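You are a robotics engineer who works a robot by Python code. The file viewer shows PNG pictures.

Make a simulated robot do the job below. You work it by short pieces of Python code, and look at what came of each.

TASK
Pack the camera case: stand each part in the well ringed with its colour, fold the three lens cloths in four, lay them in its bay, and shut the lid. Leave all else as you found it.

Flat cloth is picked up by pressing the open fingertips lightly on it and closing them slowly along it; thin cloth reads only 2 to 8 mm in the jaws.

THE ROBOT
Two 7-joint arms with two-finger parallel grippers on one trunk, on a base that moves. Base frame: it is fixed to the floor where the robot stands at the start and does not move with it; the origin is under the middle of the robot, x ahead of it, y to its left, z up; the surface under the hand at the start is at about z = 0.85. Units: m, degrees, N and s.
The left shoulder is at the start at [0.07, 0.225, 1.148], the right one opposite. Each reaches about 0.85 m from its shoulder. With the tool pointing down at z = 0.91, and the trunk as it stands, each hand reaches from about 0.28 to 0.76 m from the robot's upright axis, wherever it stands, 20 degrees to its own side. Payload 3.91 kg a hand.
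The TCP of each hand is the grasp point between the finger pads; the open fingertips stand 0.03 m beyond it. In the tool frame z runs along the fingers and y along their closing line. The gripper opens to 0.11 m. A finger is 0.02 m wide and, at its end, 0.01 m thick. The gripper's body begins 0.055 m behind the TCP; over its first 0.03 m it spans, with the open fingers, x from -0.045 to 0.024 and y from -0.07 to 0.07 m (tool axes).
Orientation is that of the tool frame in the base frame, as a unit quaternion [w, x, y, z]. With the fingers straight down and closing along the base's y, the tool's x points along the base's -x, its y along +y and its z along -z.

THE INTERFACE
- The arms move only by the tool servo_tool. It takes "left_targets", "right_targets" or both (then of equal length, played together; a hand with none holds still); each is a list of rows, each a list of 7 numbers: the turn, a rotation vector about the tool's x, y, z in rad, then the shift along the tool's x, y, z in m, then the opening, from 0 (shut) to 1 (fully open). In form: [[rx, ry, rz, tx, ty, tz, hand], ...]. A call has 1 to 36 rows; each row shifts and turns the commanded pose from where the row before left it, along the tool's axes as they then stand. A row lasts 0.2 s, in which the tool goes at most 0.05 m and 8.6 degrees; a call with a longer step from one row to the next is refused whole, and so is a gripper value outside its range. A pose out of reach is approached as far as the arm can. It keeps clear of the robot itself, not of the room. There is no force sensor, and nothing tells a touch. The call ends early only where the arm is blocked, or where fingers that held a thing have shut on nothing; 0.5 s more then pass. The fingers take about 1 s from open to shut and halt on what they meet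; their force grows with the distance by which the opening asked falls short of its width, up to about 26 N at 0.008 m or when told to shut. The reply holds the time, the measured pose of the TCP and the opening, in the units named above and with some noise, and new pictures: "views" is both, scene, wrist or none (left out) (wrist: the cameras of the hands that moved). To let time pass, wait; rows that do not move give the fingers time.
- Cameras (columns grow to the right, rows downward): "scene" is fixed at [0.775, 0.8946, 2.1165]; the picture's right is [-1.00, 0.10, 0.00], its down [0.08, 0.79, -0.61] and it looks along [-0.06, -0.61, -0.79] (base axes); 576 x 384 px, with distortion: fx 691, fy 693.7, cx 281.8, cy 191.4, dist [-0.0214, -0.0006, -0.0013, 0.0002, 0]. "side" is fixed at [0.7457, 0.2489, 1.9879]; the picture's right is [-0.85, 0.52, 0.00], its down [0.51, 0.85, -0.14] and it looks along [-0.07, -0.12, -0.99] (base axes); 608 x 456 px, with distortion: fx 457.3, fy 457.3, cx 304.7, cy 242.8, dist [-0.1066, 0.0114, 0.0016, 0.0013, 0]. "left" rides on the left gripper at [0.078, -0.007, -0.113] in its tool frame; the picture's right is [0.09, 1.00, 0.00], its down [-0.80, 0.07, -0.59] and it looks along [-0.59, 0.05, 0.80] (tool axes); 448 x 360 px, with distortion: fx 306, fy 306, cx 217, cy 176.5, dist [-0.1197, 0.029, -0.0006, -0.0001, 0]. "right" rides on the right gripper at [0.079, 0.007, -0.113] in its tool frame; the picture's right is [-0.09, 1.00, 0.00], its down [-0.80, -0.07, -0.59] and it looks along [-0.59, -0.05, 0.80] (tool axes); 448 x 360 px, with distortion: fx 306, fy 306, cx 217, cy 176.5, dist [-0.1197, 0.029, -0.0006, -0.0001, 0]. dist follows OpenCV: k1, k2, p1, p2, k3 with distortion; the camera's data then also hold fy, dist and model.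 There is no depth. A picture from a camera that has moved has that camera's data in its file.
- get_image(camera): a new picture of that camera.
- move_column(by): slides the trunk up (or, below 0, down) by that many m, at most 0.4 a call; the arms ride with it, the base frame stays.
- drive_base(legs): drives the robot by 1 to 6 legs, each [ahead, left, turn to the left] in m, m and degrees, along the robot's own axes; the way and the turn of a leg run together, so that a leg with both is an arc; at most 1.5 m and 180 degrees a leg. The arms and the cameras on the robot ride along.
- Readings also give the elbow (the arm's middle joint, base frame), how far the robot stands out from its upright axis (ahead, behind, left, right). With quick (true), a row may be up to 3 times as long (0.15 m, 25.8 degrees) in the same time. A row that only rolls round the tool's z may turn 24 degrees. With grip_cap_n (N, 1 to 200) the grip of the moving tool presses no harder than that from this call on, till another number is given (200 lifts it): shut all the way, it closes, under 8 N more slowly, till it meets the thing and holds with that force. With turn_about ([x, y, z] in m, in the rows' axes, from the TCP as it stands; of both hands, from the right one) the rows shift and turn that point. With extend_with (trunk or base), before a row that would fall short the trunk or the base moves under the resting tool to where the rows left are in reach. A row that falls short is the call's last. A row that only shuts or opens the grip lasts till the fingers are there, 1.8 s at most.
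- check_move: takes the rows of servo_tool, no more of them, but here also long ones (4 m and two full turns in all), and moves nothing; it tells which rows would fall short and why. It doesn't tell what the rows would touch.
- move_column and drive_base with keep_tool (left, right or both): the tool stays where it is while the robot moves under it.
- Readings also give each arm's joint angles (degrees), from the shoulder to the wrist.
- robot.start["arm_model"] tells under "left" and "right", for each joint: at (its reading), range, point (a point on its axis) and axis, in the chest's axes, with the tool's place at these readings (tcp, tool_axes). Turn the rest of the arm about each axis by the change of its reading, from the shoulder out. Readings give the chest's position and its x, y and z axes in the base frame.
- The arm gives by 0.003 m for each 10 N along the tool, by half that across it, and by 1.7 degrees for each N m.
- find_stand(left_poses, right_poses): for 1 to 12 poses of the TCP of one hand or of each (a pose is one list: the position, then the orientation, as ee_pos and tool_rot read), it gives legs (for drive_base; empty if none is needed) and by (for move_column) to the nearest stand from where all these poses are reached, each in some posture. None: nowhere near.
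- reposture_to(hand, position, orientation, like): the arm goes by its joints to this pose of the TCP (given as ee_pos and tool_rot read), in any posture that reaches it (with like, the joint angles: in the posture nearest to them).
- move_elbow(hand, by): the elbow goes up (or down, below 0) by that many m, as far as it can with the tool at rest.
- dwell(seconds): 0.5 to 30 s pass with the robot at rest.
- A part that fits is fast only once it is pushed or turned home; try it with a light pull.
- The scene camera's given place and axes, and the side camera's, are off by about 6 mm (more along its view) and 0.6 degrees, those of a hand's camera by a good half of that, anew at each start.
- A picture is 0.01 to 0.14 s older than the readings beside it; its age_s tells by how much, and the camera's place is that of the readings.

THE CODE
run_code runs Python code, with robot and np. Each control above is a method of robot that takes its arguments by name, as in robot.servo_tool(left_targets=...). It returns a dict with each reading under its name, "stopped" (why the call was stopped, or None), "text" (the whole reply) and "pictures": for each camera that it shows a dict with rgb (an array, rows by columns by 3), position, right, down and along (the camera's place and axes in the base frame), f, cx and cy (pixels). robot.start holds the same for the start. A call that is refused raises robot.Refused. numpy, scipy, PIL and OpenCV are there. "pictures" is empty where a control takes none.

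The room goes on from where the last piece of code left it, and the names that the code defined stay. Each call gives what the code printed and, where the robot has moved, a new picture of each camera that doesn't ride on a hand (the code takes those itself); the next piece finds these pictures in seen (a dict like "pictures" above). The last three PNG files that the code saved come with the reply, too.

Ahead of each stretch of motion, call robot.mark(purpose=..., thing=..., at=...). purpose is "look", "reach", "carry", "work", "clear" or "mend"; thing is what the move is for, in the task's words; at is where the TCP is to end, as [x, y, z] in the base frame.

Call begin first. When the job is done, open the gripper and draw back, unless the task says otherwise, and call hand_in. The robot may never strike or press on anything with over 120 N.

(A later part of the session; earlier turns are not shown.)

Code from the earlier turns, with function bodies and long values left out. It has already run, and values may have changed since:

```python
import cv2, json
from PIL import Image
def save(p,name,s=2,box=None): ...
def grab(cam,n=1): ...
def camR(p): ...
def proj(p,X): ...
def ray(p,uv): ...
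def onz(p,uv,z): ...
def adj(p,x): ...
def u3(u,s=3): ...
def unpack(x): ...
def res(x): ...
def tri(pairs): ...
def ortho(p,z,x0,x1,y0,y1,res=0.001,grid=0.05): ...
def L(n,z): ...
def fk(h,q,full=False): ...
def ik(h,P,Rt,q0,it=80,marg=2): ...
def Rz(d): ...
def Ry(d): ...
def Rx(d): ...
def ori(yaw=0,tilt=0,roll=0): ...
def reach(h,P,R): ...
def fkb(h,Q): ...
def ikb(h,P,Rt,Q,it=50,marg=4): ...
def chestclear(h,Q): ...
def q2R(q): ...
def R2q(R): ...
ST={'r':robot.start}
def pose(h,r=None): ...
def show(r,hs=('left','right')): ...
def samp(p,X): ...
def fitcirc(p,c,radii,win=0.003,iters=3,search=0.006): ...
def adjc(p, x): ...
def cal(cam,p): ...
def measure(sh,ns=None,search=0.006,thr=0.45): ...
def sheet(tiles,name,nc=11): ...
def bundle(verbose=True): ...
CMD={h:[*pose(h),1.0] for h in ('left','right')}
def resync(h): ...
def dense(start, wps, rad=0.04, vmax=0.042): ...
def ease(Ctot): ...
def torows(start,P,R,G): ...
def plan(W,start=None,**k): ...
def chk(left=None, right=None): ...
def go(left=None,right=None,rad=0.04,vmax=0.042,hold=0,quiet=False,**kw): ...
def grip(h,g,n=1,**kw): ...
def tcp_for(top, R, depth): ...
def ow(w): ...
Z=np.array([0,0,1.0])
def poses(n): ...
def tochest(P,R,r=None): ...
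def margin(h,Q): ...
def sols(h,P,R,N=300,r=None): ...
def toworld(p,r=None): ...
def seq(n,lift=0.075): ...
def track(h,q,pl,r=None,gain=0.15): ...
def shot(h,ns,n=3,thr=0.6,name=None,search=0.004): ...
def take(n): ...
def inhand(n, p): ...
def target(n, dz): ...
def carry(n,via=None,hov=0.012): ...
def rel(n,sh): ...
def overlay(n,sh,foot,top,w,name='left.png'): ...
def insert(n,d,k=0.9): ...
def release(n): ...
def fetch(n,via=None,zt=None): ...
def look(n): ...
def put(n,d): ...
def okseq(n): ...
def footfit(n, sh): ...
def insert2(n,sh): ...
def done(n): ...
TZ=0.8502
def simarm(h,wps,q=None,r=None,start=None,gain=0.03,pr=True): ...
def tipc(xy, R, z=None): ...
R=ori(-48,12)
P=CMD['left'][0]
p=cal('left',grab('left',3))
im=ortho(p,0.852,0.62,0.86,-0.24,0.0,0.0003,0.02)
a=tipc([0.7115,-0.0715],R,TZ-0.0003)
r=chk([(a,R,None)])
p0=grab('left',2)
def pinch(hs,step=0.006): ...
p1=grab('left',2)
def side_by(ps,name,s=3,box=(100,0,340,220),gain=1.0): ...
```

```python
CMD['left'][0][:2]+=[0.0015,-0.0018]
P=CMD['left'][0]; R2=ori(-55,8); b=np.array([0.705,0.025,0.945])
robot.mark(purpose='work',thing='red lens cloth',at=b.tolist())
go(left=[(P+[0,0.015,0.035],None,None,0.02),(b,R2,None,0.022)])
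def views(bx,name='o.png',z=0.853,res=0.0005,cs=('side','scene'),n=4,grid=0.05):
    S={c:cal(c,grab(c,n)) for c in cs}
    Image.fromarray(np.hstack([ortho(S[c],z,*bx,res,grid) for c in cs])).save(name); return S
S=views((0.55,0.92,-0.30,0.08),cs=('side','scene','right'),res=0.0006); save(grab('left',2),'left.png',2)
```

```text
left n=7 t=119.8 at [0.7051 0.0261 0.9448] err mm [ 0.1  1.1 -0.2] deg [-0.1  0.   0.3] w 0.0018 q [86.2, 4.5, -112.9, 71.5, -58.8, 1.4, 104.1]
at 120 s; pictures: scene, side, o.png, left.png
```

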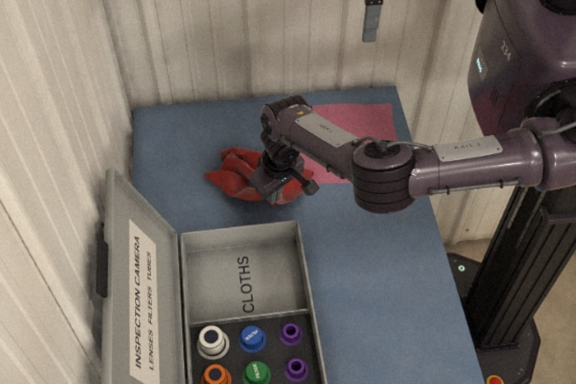

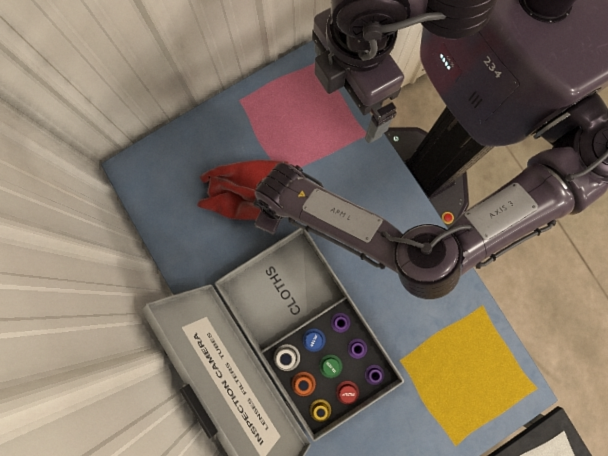

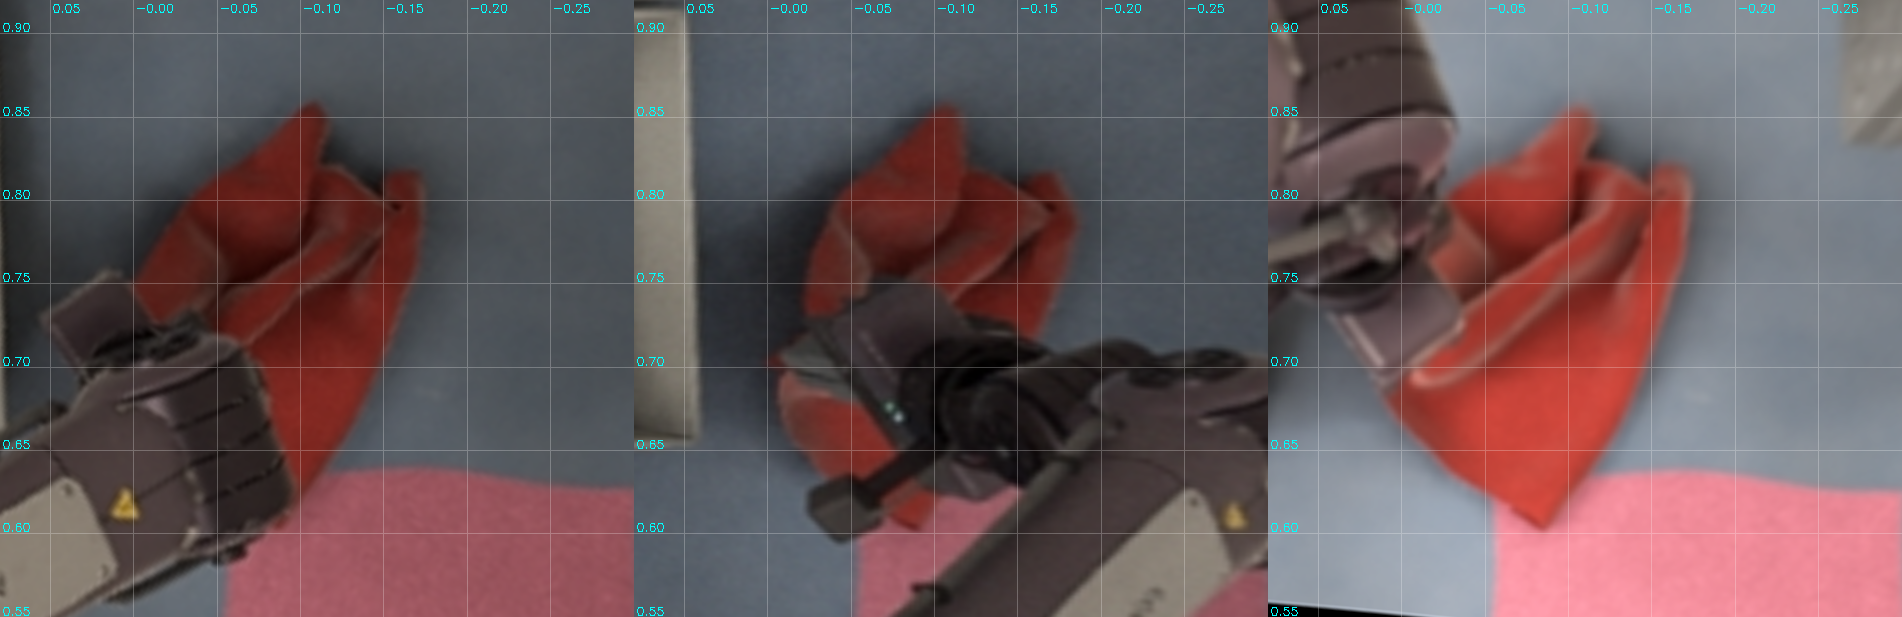

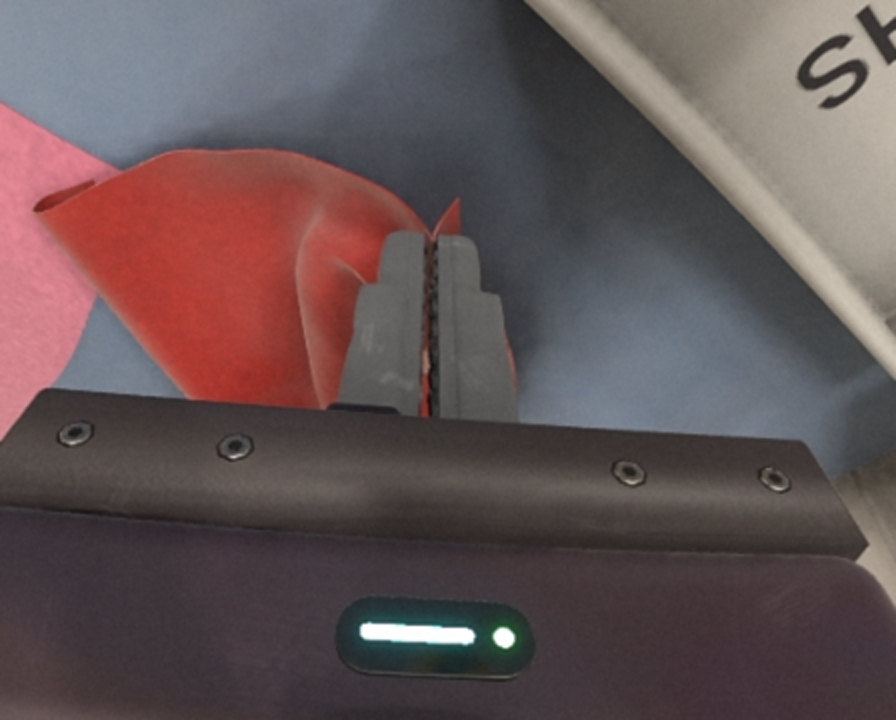

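```python
resync('right')
wl=[([0.715,0.0,1.06],ori(-55,15),None,0.03),([0.69,0.03,1.2],ori(-60,25),None,0.03),([0.63,0.10,1.25],ori(-70,25),None,0.03)]
wr=[([0.58,-0.04,1.42],ori(20,5),None),([0.6,-0.12,1.33],ori(45,10),None),([0.6,-0.15,1.22],ori(70,15),None)]
o,W=simarm('left',wl); print(np.c_[o[::4,:7].round(),W[::4,3]])
o,W=simarm('right',wr); print(np.c_[o[::4,:7].round(),W[::4,3]])
chk(left=wl,right=wr)
```

```text
left err 0.0 margin [57. 28. 35. 29. 13. 96. 63.] elbow y 0.29 0.467 wrist y 0.054 chest 0.186 end [113.  42. -89. 115. -71.  19. 102.] elbow [0.4778 0.4672 1.441 ]
[[  87.        5.     -112.       72.      -59.        2.      104.        0.5587    0.2902    1.3262]
 [  97.       11.     -104.       83.      -63.        3.      108.        0.5561    0.319     1.3775]
 [ 105.       23.      -96.       98.      -66.        7.      109.        0.5336    0.3821    1.4201]
 [ 112.       40.      -90.      113.      -71.       17.      103.        0.4855    0.4583    1.4399]]
right err 0.0 margin [ 1. 24.  5. 19.  1. 35. 22.] elbow y -0.403 -0.154 wrist y -0.196 chest 0.143 end [ 156.   54. -142.  125.  -59.   33.   87.] elbow [ 0.3486 -0.4027  1.5113]
[[ 169.        1.     -125.       85.      -83.       80.      150.        0.3294   -0.1541    1.6396]
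 [ 167.       18.     -124.      100.      -76.       66.      141.        0.3334   -0.2441    1.6285]
 [ 166.       32.     -128.      112.      -70.       55.      128.        0.3353   -0.313     1.5991]
 [ 163.       44.     -135.      120.      -65.       44.      110.        0.3383   -0.3647    1.5598]
 [ 157.       53.     -141.      125.      -59.       34.       90.        0.3471   -0.3991    1.5172]]
check: every row is in reach
at 120 s; pictures: scene, side
```

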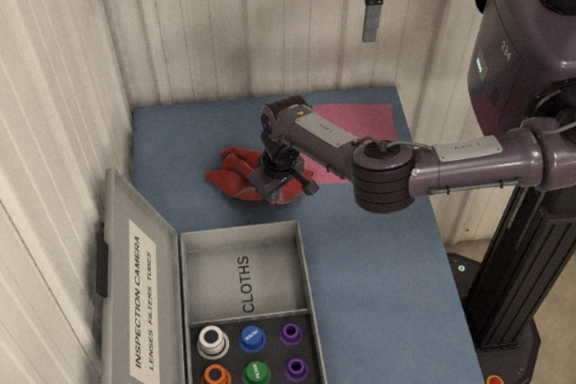

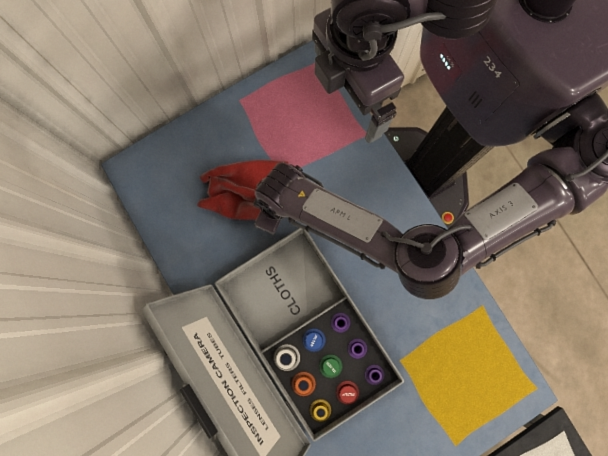

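```python
wl=[([0.715,0.0,1.06],ori(-55,15),None,0.03),([0.69,0.02,1.2],ori(-60,22),None,0.03),([0.64,0.07,1.25],ori(-65,25),None,0.03)]
wr=[([0.59,0.0,1.44],ori(10,3),None),([0.63,-0.06,1.41],ori(25,6),None),([0.66,-0.11,1.38],ori(40,10),None)]
o,W=simarm('right',wr); assert W[:,3,1].min()>-0.295
r=chk(left=wl,right=wr); assert 'every' in r['text']
robot.mark(purpose='carry',thing='red lens cloth',at=[0.57,0.25,1.25])
r=go(left=wl,right=wr); print(r['right_elbow'],r['stands out'])
r=robot.drive_base(legs=[[-0.07,0.18,0]]); show(r); resync('left'); resync('right')
S={c:cal(c,grab(c,4)) for c in ('side','scene','right','left')}
side_by([S['left'],S['right']],'w.png',2,(0,0,448,360))
```

```text
right err 0.0 margin [ 1. 23.  9. 45.  2. 34. 23.] elbow y -0.288 -0.149 wrist y -0.107 chest 0.153 end [ 163.   26. -138.   99.  -64.   56.  113.] elbow [ 0.3524 -0.2882  1.6064]
check: every row is in reach
 left n=13 t=122.9 at [0.6399 0.071  1.2502] err mm [-0.1  1.   0.2] deg [-0.   0.1 -0.1] w 0.0018 q [113.7, 35.5, -89.6, 112.4, -70.4, 16.4, 109.7]
 right n=13 t=122.9 at [ 0.6597 -0.1099  1.3792] err mm [-0.3  0.1 -0.8] deg [-0.2  0.2  0.3] w 0.1099 q [159.6, 29.2, -132.1, 98.2, -72.3, 53.2, 109.3]
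[0.362, -0.299, 1.596] [0.53, 0.26, 0.44, 0.44]
t 125.1 stopped None base [0.1187, 0.2422, -0.4] chest z 1.3478
  left [0.5704, 0.2518, 1.2504] [0.183, 0.525, 0.823, -0.117] w 0.0018 [113.6, 35.5, -89.6, 112.4, -70.4, 16.3, 109.7] elbow [0.423, 0.622, 1.451]
  right [0.5897, 0.0709, 1.3803] [0.081, -0.341, 0.936, 0.028] w 0.1099 [159.7, 29.1, -132.1, 98.0, -72.3, 53.2, 109.4] elbow [0.292, -0.119, 1.596]
at 126 s; pictures: scene, side, w.png
```

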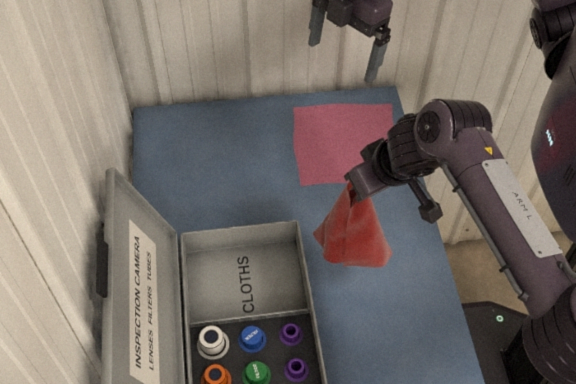

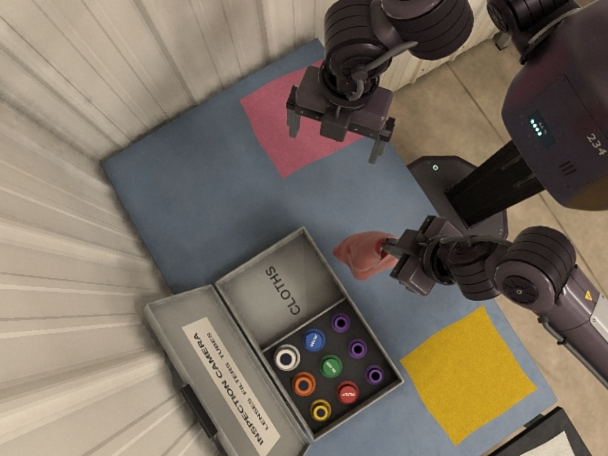

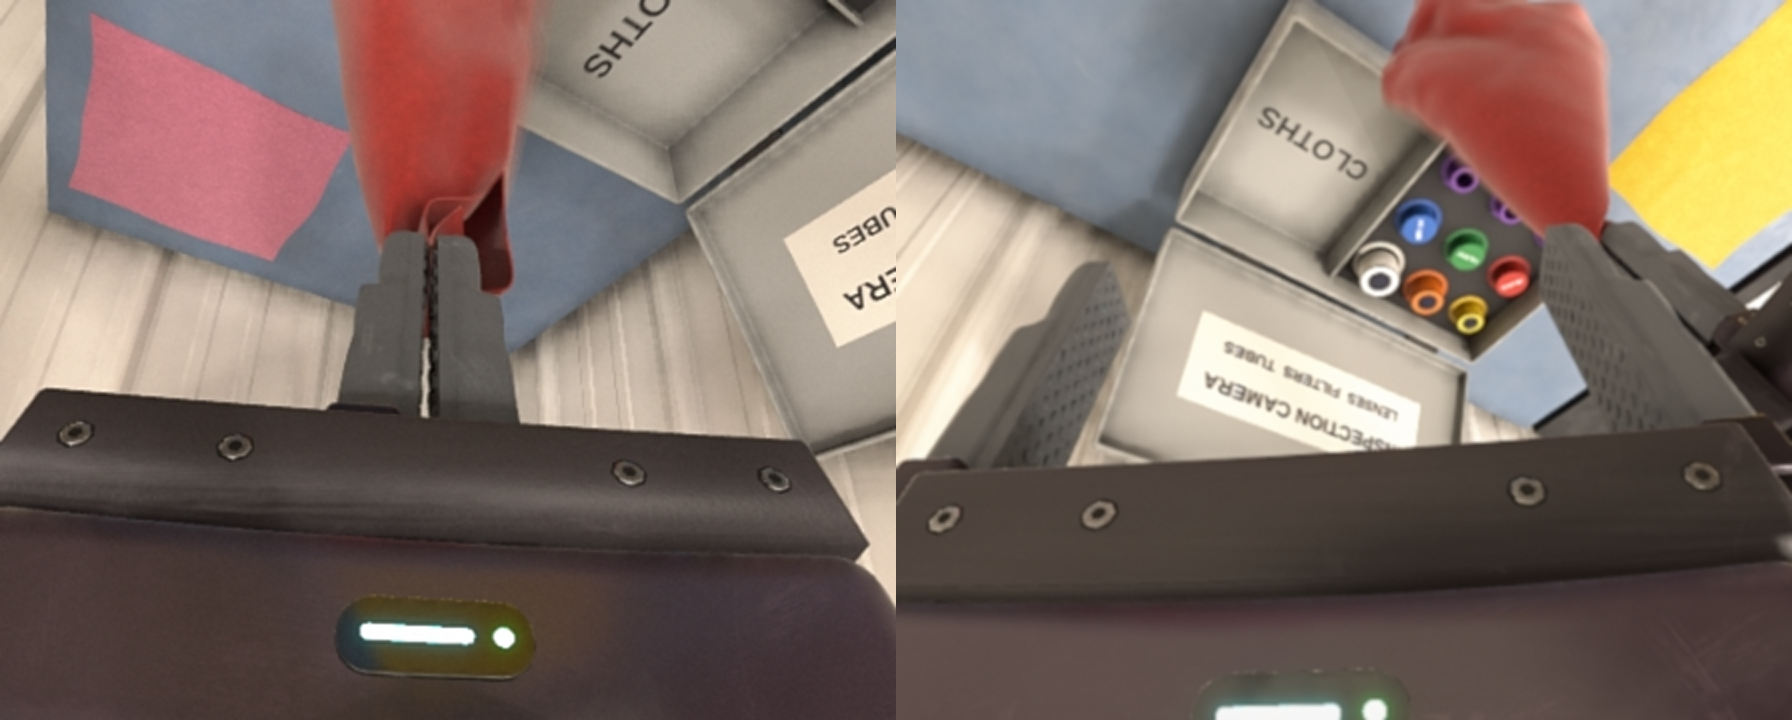

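```python
S={c:cal(c,grab(c,8)) for c in ('side','scene','right','left')}
def crop(p,box,s,gain=1.0):
    return cv2.resize(np.clip(p['rgb'][box[1]:box[3],box[0]:box[2]]*gain,0,255).astype(np.uint8),None,fx=s,fy=s,interpolation=cv2.INTER_CUBIC)
Image.fromarray(np.hstack([crop(S['scene'],(300,170,410,280),8,1.4),crop(S['side'],(315,205,425,315),8,1.4)])).save('a.png')
Image.fromarray(np.hstack([crop(S['right'],(225,0,375,150),6,1.2),crop(S['left'],(140,0,290,150),6,1.2)])).save('b.png')
```

```text
at 130 s; pictures: a.png, b.png
```

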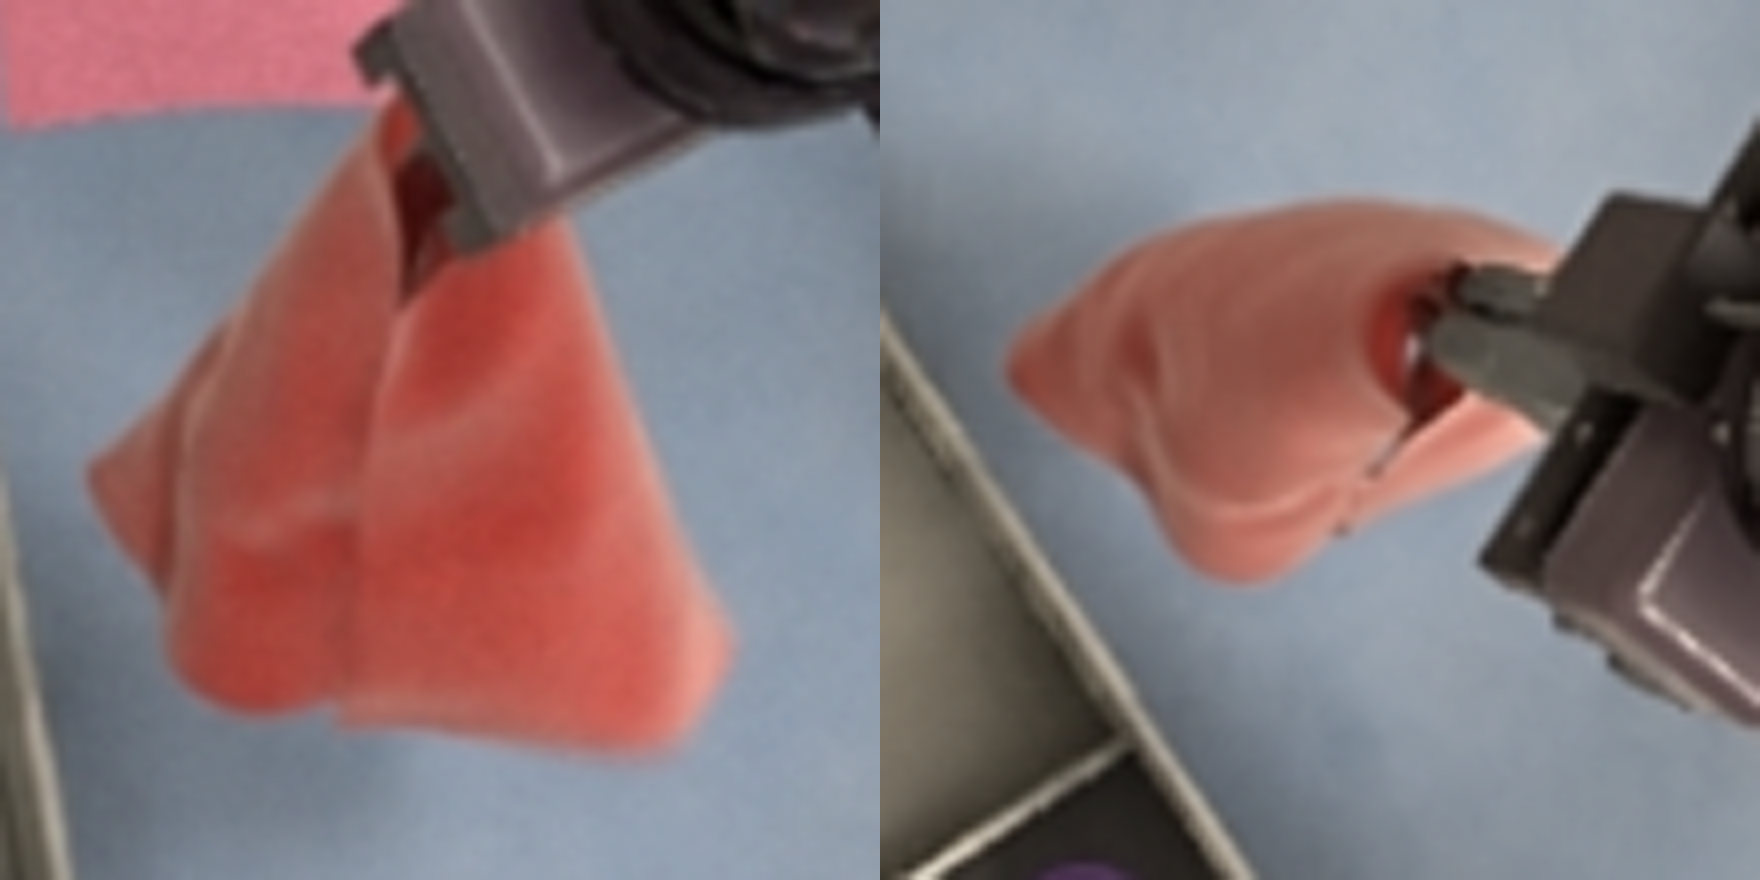

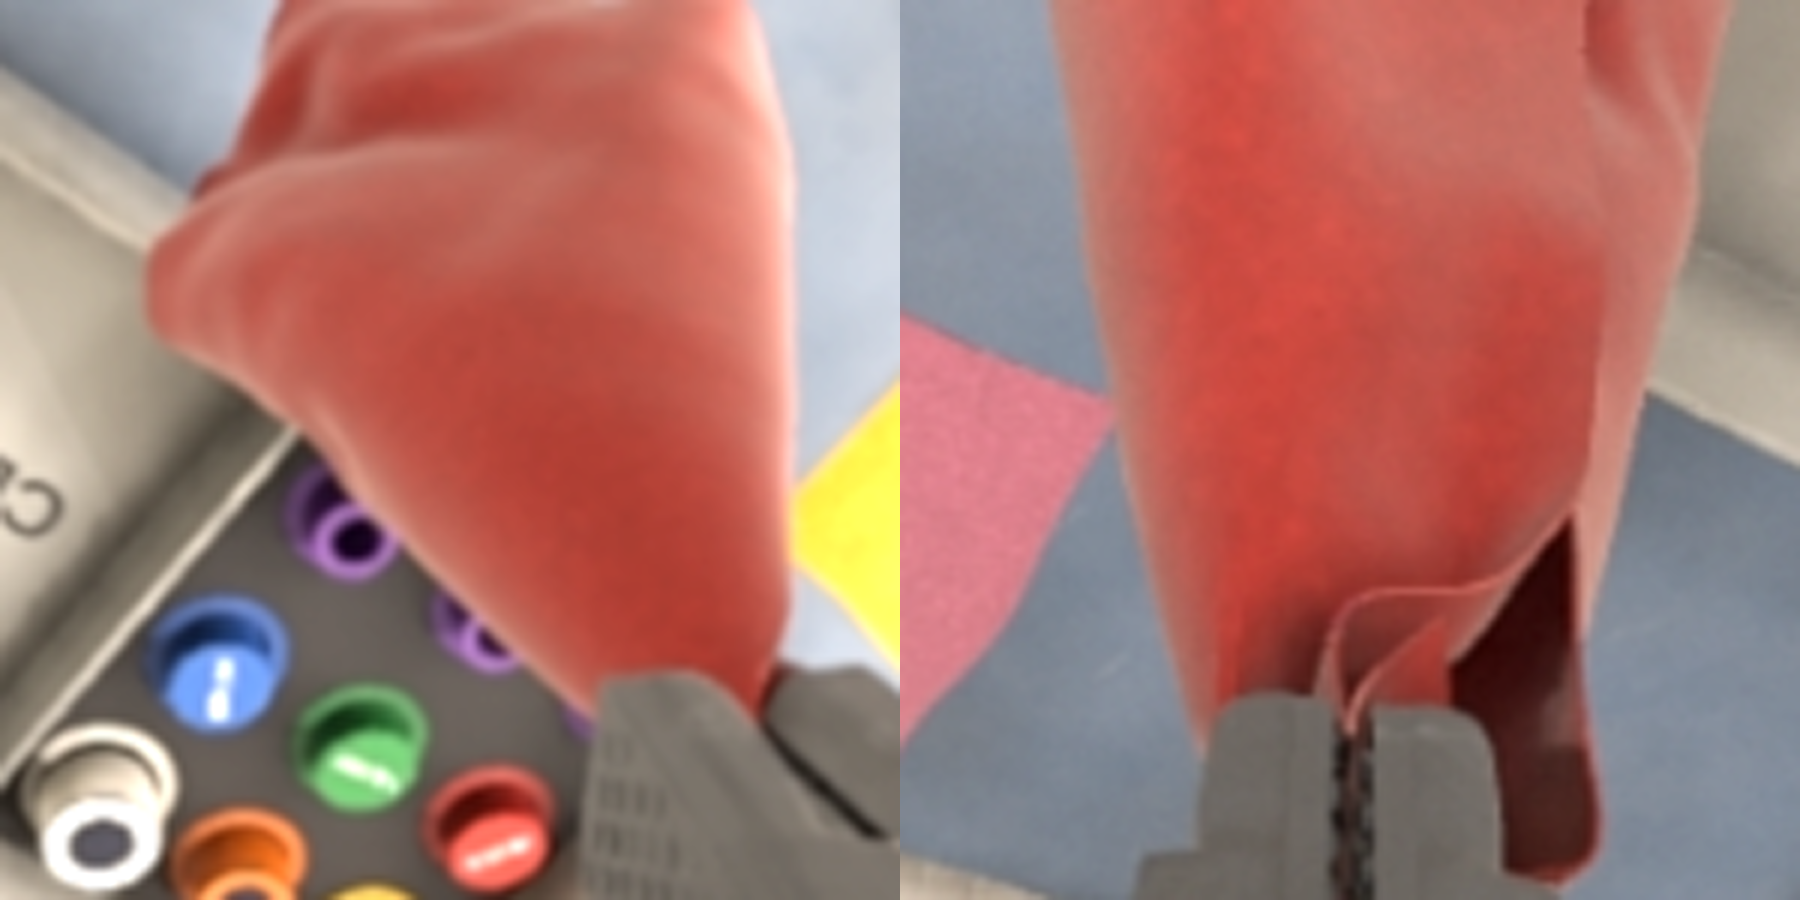

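```python
def sc8(u): return np.array([300,170])+(np.array(u)+.5)/8-.5
def sd8(u): return np.array([315,205])+(np.array(u)-[880,0]+.5)/8-.5
def rt6(u): return np.array([225,0])+(np.array(u)+.5)/6-.5
print('seam foot',tri([(S['scene'],sc8((335,720))),(S['side'],sd8((1340,530)))]))
print('far tip',tri([(S['scene'],sc8((88,472))),(S['side'],sd8((1005,370))),(S['right'],rt6((148,290)))]))
print('lobe',tri([(S['scene'],sc8((240,712))),(S['side'],sd8((1240,582)))]))
print('seam top',tri([(S['scene'],sc8((400,305))),(S['side'],sd8((1375,472)))]))
P,R=pose('left'); tip=P+R[:,2]*0.03; print(tip)
for z in (0.88,0.92,0.96,1.0): print(z,(proj(S['scene'],[[tip[0],tip[1],z],[tip[0],tip[1]-0.04,z]])-[300,170])*8)
```

```text
seam foot (array([0.5986, 0.2613, 1.0371]), [array([ 1.6, -0.3]), array([-1.2,  0.7])])
far tip (array([0.6451, 0.1756, 1.0129]), [array([0.9, 1.3]), array([-0.5, -1.5]), array([-0.3,  1.7])])
lobe (array([0.6244, 0.2593, 1.0405]), [array([-0.5,  0.1]), array([ 0.4, -0.2])])
seam top (array([0.6016, 0.2529, 1.1871]), [array([-2.7,  0.5]), array([ 2.2, -1.3])])
[0.5758 0.2403 1.2232]
0.88 [[376.8578 956.8698]
 [352.489  820.1802]]
0.92 [[388.9891 878.7742]
 [363.8471 740.2297]]
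0.96 [[401.6991 796.9152]
 [375.737  656.4962]]
1.0 [[415.0296 711.0163]
 [388.1964 568.7075]]
at 130 s; pictures: none, as the robot has not moved
```

```python
wl=[([0.56,0.27,1.26],ori(-110,18),None),([0.55,0.29,1.265],ori(-155,12),None),([0.55,0.30,1.27],ori(-200,8),None)]
wr=[([0.60,0.04,1.25],ori(60,25),ow(0.09)),([0.57,0.07,1.12],ori(80,50),ow(0.07)),([0.53,0.13,1.05],ori(90,75),ow(0.06))]
o,W=simarm('left',wl); print(np.c_[o[::4,:7].round(),W[::4,3]])
o,W=simarm('right',wr); print(np.c_[o[::3,:7].round(),W[::3,3],W[::3,4]])
chk(left=wl,right=wr)
```

```text
left err 0.0 margin [31. 37. 28. 33.  4. 63. 67.] elbow y 0.517 0.622 wrist y 0.272 chest 0.163 end [ 139.   14. -119.   97.  -76.   52.  -36.] elbow [0.389  0.5174 1.5664]
[[ 114.       36.      -90.      111.      -70.       18.      105.        0.4235    0.6221    1.4508]
 [ 118.       33.      -95.      104.      -73.       32.       73.        0.4241    0.6076    1.469 ]
 [ 124.       27.     -102.       98.      -78.       43.       40.        0.4229    0.5796    1.498 ]
 [ 130.       20.     -110.       95.      -80.       49.        9.        0.4136    0.5496    1.5292]
 [ 136.       16.     -116.       95.      -78.       52.      -20.        0.3999    0.5269    1.5533]]
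right err 0.0 margin [12. 54.  6. 25. 13. 64. 63.] elbow y -0.264 -0.127 wrist y -0.109 chest 0.191 end [  91.   62. -136.  107.   11.   43.   59.] elbow [ 0.3397 -0.245   1.3367]
[[ 158.       31.     -132.       99.      -71.       51.      109.        0.2974   -0.1274    1.5894    0.506     0.0676    1.5999]
 [ 154.       43.     -132.      109.      -62.       41.      105.        0.2987   -0.18      1.5488    0.5049    0.0178    1.5465]
 [ 149.       53.     -135.      114.      -55.       33.       96.        0.2966   -0.2177    1.5054    0.5082   -0.0265    1.4873]
 [ 142.       64.     -138.      118.      -45.       28.       84.        0.2882   -0.2491    1.4528    0.506    -0.068     1.4152]
 [ 131.       69.     -141.      118.      -32.       28.       70.        0.2852   -0.2629    1.4126    0.5042   -0.0964    1.3355]
 [ 115.       69.     -141.      115.      -14.       33.       62.        0.2992   -0.2628    1.3835    0.4982   -0.1091    1.2478]
 [  95.       63.     -137.      108.        8.       41.       59.        0.3336   -0.2488    1.3459    0.4881   -0.1025    1.1551]]
check: every row is in reach
at 130 s; pictures: scene, side
```

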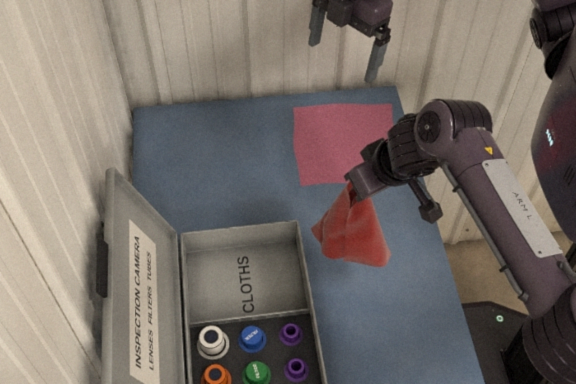

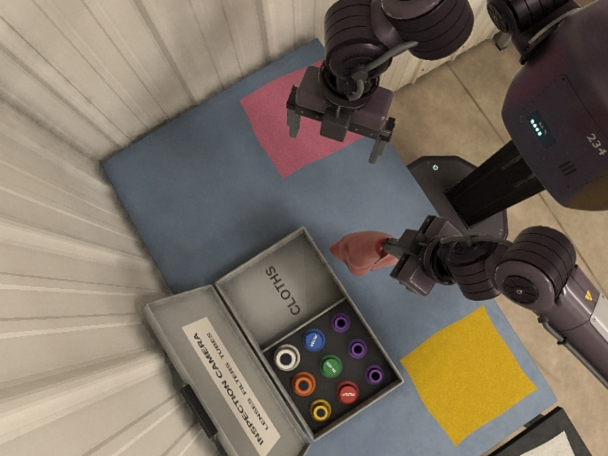

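```python
wl=[([0.57,0.27,1.26],ori(-110,18),None),([0.57,0.30,1.265],ori(-155,12),None),([0.57,0.32,1.27],ori(-200,8),None)]
wr=[([0.62,0.07,1.25],ori(60,25),ow(0.09)),([0.60,0.10,1.12],ori(80,50),ow(0.07)),([0.55,0.15,1.05],ori(90,75),ow(0.06))]
o,W=simarm('right',wr); r=chk(left=wl,right=wr); assert 'every' in r['text']
robot.mark(purpose='reach',thing='red lens cloth',at=[0.55,0.27,1.05])
r=go(left=wl,right=wr); print(r['right_elbow'],r['stands out'])
S={c:cal(c,grab(c,3)) for c in ('side','scene','left','right')}
side_by([S['left'],S['right']],'w.png',2,(0,0,448,360))
```

```text
right err 0.0 margin [12. 53. 11. 30. 14. 64. 62.] elbow y -0.246 -0.126 wrist y -0.086 chest 0.191 end [  88.   58. -132.  103.   12.   42.   61.] elbow [ 0.3585 -0.2326  1.3292]
check: every row is in reach
 left n=20 t=135.0 at [0.5701 0.3184 1.2694] err mm [ 0.1 -1.6 -0.6] deg [0.1 0.  0.1] w 0.0021 q [145.8, 11.4, -130.3, 97.0, -65.2, 57.4, -35.2]
 right n=20 t=135.0 at [0.5495 0.1482 1.0506] err mm [-0.5 -1.8  0.6] deg [-0.1  0.2  0. ] w 0.061 q [83.0, 61.0, -123.2, 104.5, 3.9, 41.7, 57.1]
[0.343, -0.24, 1.318] [0.57, 0.26, 0.34, 0.56]
at 136 s; pictures: scene, side, w.png
```

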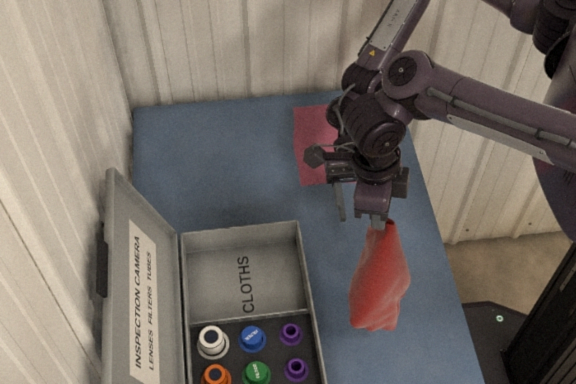

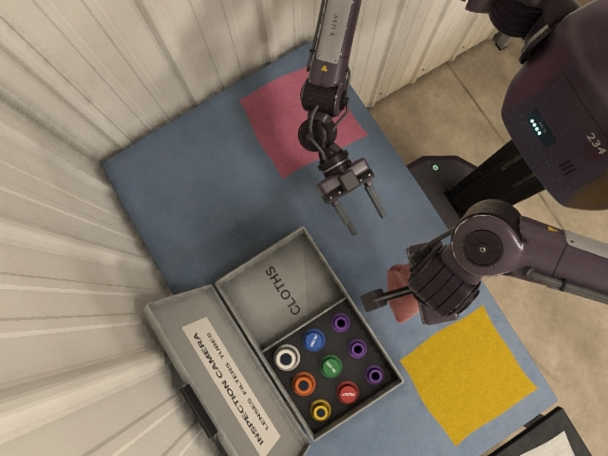

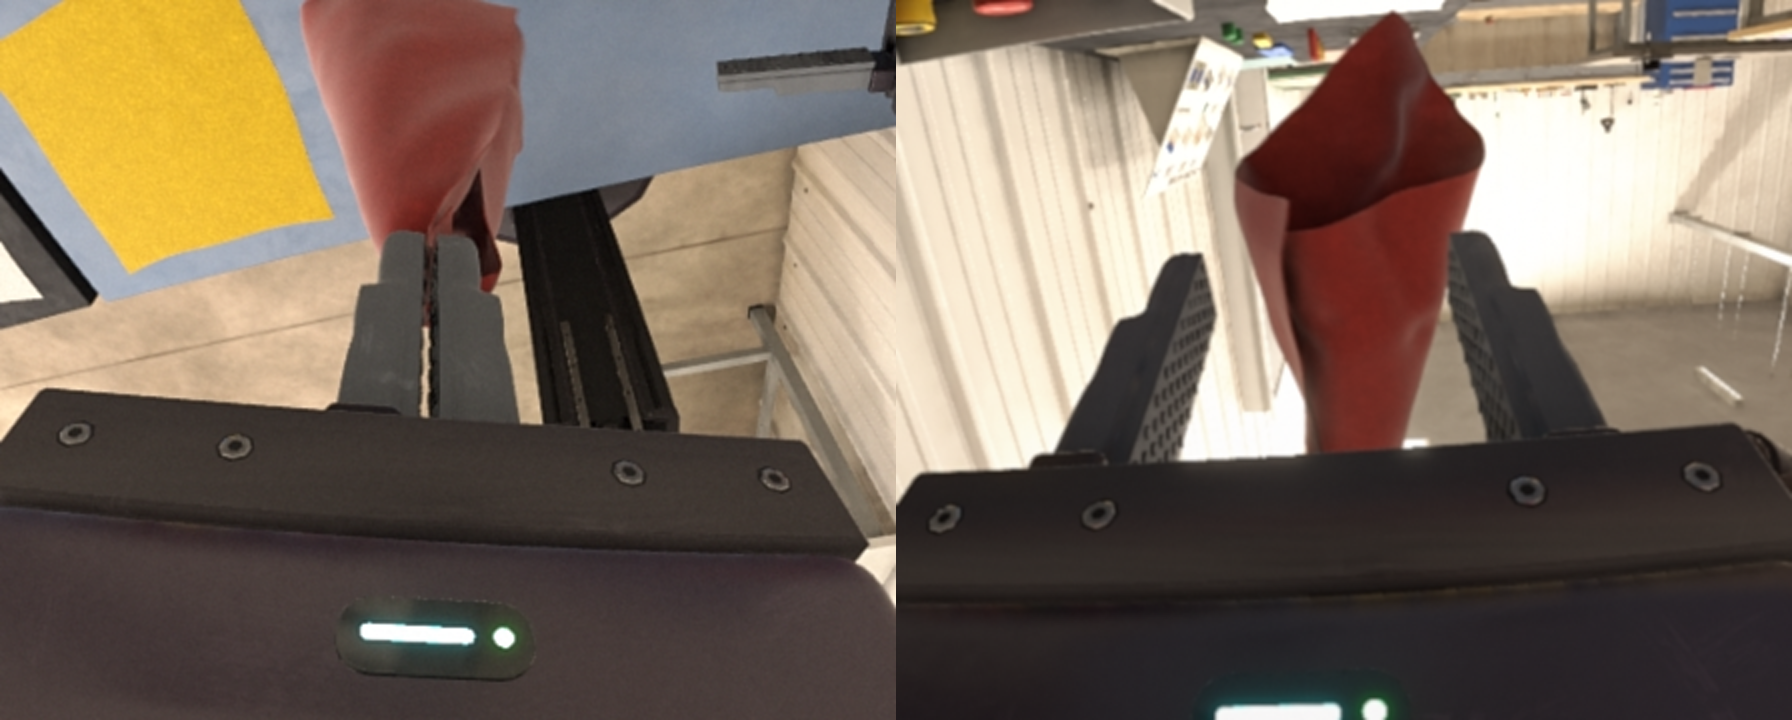

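```python
S={c:cal(c,grab(c,4)) for c in ('side','scene','left','right')}
g=lambda p:(255*(p['rgb']/255.)**0.65).astype(np.uint8)
Sg={c:dict(S[c],rgb=g(S[c])) for c in S}
Image.fromarray(np.hstack([crop(Sg['right'],(150,0,310,230),5),crop(Sg['left'],(130,0,290,230),5)])).save('b.png')
Image.fromarray(np.hstack([crop(S['scene'],(330,215,440,345),7,1.4),crop(S['side'],(350,230,460,360),7,1.4)])).save('a.png')
for c in S: print(c,S[c]['position'])
```

```text
side [0.7475 0.2504 1.9868]
scene [0.7763 0.9033 2.1254]
left [0.6608 0.2905 1.3732]
right [0.5421 0.0242 1.0045]
at 137 s; pictures: b.png, a.png
```

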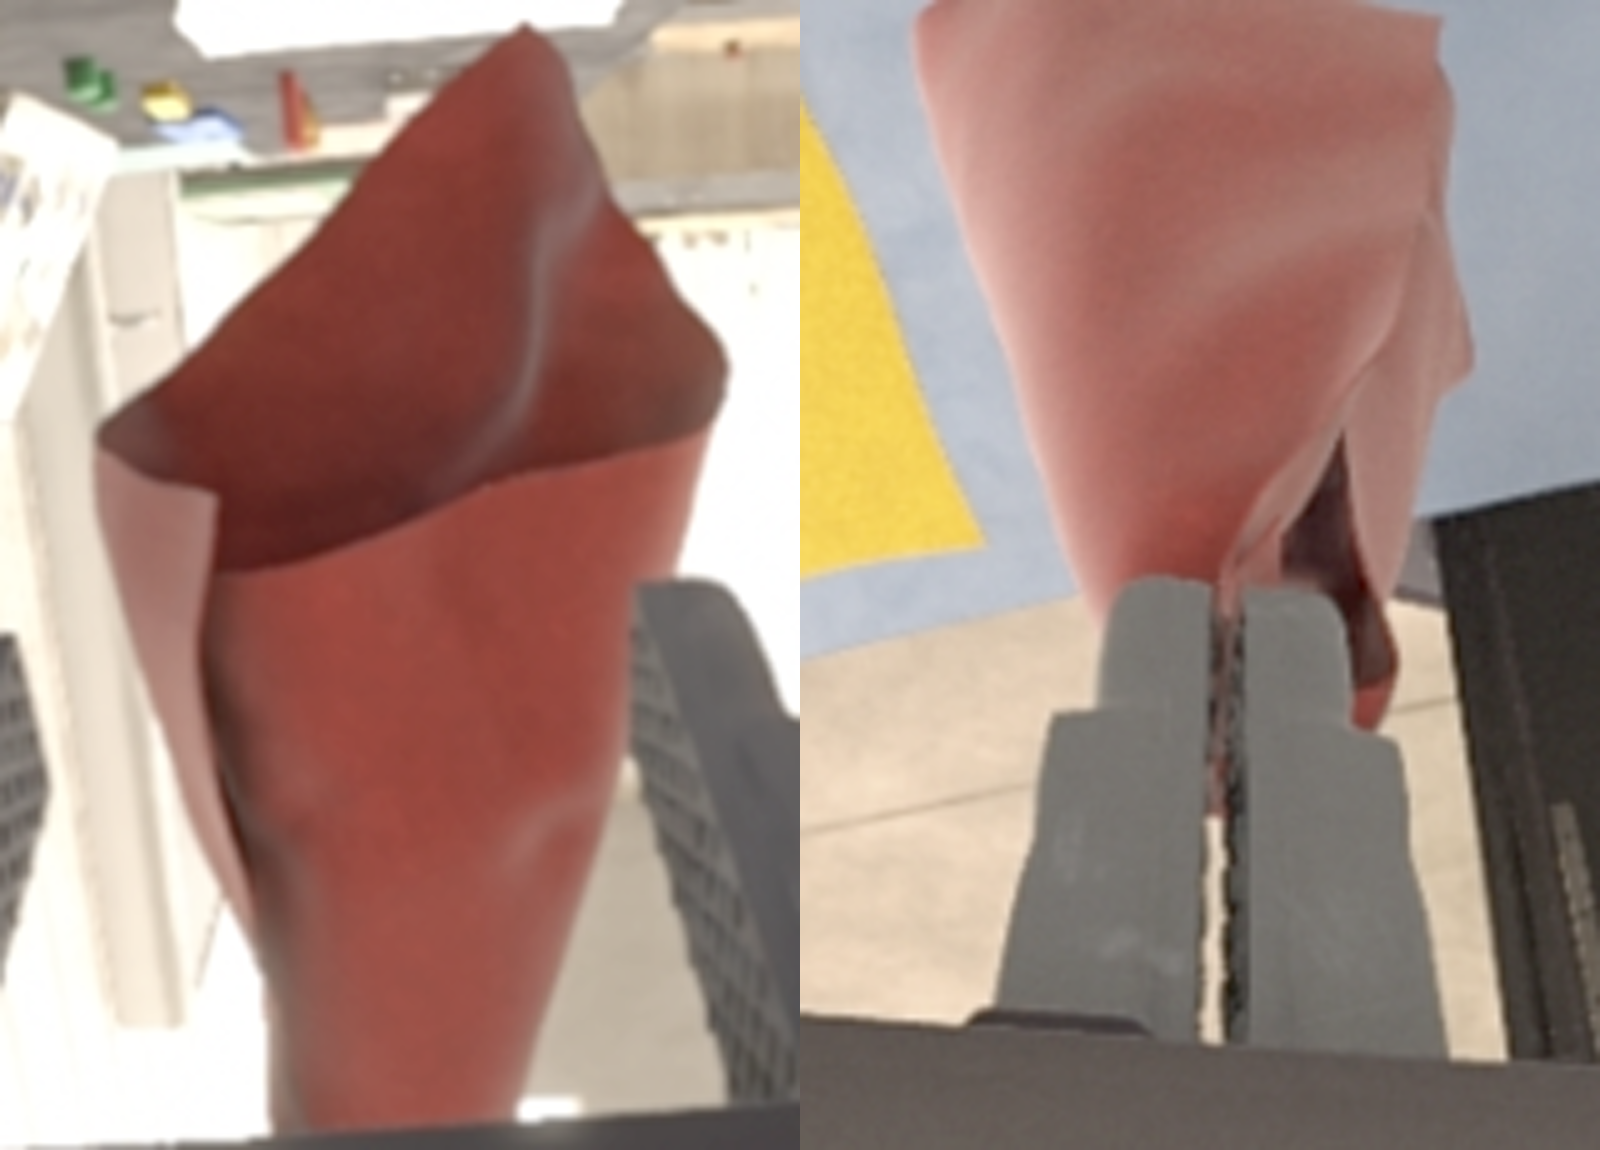

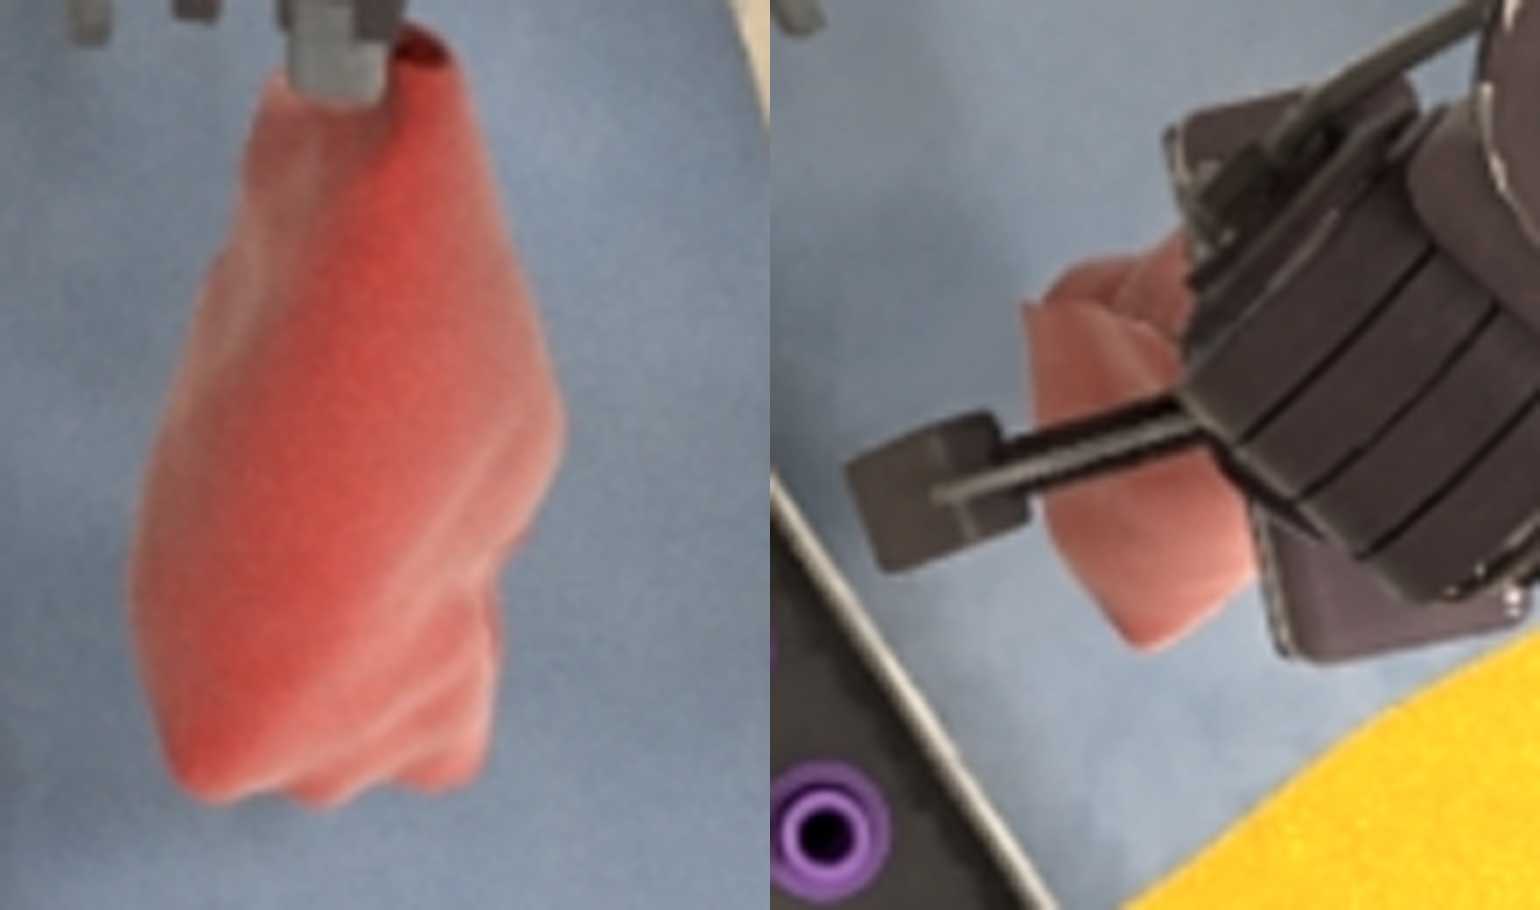

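```python
def px(o,s,off=0): return lambda u:np.array(o)+(np.array(u,float)-[off,0]+.5)/s-.5
fr,fl,fs,fd=px((150,0),5),px((130,0),5,800),px((330,215),7),px((350,230),7,770)
print('rB',tri([(S['right'],fr((217,493))),(S['left'],fl((1442,18))),(S['side'],fd((1022,302)))]))
print('near lobe',tri([(S['right'],fr((98,437))),(S['left'],fl((918,15))),(S['side'],fd((1140,650))),(S['scene'],fs((205,800)))]))
print('rA',tri([(S['right'],fr((527,25))),(S['scene'],fs((320,806)))]))
print('far tip',tri([(S['right'],fr((728,370))),(S['scene'],fs((565,420)))]))
print('e1 lobe',tri([(S['right'],fr((490,482))),(S['left'],fl((1472,365)))]))
for u in [(225,572),(300,562),(380,535),(490,482),(600,455),(700,430)]:
    d_=ray(S['right'],fr(u))[0]; print(u,[ (S['right']['position']+d_*(y-S['right']['position'][1])/d_[1]).round(3) for y in (0.27,0.29,0.31)])
print([onz(S['side'],fd(u),1.05)[0] for u in [(1022,302),(1045,298),(1060,275),(1090,260),(1150,252),(1050,545)]])
print([onz(S['left'],fl(u),1.05)[0] for u in [(1442,18),(1437,55),(1452,100),(1440,200),(1472,365),(1300,0),(1100,0)]])
```

```text
rB (array([0.5702, 0.2781, 1.0348]), [array([-1.3,  0.2]), array([-1.7, -1.5]), array([ 0.8, -1.2])])
near lobe (array([0.5973, 0.3871, 1.0284]), [array([ 7.7, -4.3]), array([-5.2, -0.8]), array([0.2, 0.8]), array([-4.2, -4.8])])
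rA (array([0.5268, 0.3628, 0.9524]), [array([-21.4,  -3. ]), array([11.3, -3. ])])
far tip (array([0.4801, 0.2986, 1.0239]), [array([1. , 0.3]), array([-0.4,  0.2])])
e1 lobe (array([0.5113, 0.2852, 1.0444]), [array([15.6,  6.7]), array([ -3.9, -12.5])])
(225, 572) [array([0.568, 0.27 , 1.046]), array([0.571, 0.29 , 1.05 ]), array([0.573, 0.31 , 1.053])]
(300, 562) [array([0.556, 0.27 , 1.046]), array([0.557, 0.29 , 1.049]), array([0.559, 0.31 , 1.053])]
(380, 535) [array([0.543, 0.27 , 1.043]), array([0.543, 0.29 , 1.046]), array([0.543, 0.31 , 1.049])]
(490, 482) [array([0.525, 0.27 , 1.036]), array([0.524, 0.29 , 1.038]), array([0.522, 0.31 , 1.041])]
(600, 455) [array([0.508, 0.27 , 1.033]), array([0.505, 0.29 , 1.035]), array([0.502, 0.31 , 1.038])]
(700, 430) [array([0.492, 0.27 , 1.03 ]), array([0.488, 0.29 , 1.033]), array([0.484, 0.31 , 1.035])]
[array([0.5759, 0.2789, 1.05  ]), array([0.5694, 0.2814, 1.05  ]), array([0.562, 0.278, 1.05 ]), array([0.552 , 0.2788, 1.05  ]), array([0.5356, 0.286 , 1.05  ]), array([0.6066, 0.343 , 1.05  ])]
[array([0.5725, 0.2773, 1.05  ]), array([0.5658, 0.2795, 1.05  ]), array([0.5565, 0.2781, 1.05  ]), array([0.5369, 0.284 , 1.05  ]), array([0.4982, 0.2835, 1.05  ]), array([0.5824, 0.3034, 1.05  ]), array([0.5922, 0.341 , 1.05  ])]
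at 137 s; pictures: none, as the robot has not moved
```

```python
resync('right')
Rg=ori(75,90); cB=np.array([0.572,0.278,1.037]); a=cB-Rg[:,2]*0.055+[0,0,-0.003]
wr=[(a,Rg,ow(0.032),0.02)]
o,W=simarm('right',wr); r=chk(right=wr); assert 'every' in r['text']
robot.mark(purpose='reach',thing='red lens cloth',at=(cB-Rg[:,2]*0.005).tolist())
r=go(right=wr); print(r['right_elbow'])
fr_=[]
for i in range(4): fr_.append({c:cal(c,grab(c,1)) for c in ('left','right','side')})
S=fr_[-1]; Sg={c:dict(S[c],rgb=g(S[c])) for c in S}
Image.fromarray(np.hstack([crop(Sg['right'],(140,20,300,200),5),crop(Sg['left'],(200,0,360,180),5)])).save('b.png')
Image.fromarray(np.hstack([crop(f['left'],(220,0,320,60),4) for f in fr_])).save('c.png')
Image.fromarray(crop(S['side'],(340,220,440,320),8,1.3)).save('a.png')
```

```text
right err 0.0 margin [ 90.  73.  25.  40.  55.  75. 112.] elbow y -0.24 -0.208 wrist y -0.076 chest 0.198 end [  60.   50. -114.  101.   29.   28.   60.] elbow [ 0.3631 -0.2076  1.2379]
check: every row is in reach
 right n=5 t=139.1 at [0.5571 0.2259 1.0333] err mm [-0.7  1.  -0.7] deg [ 0.  -0.2  0. ] w 0.032 q [61.4, 50.1, -115.3, 101.2, 30.4, 27.3, 60.0]
[0.3631, -0.205, 1.241]
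at 140 s; pictures: scene, side, b.png, c.png, a.png
```

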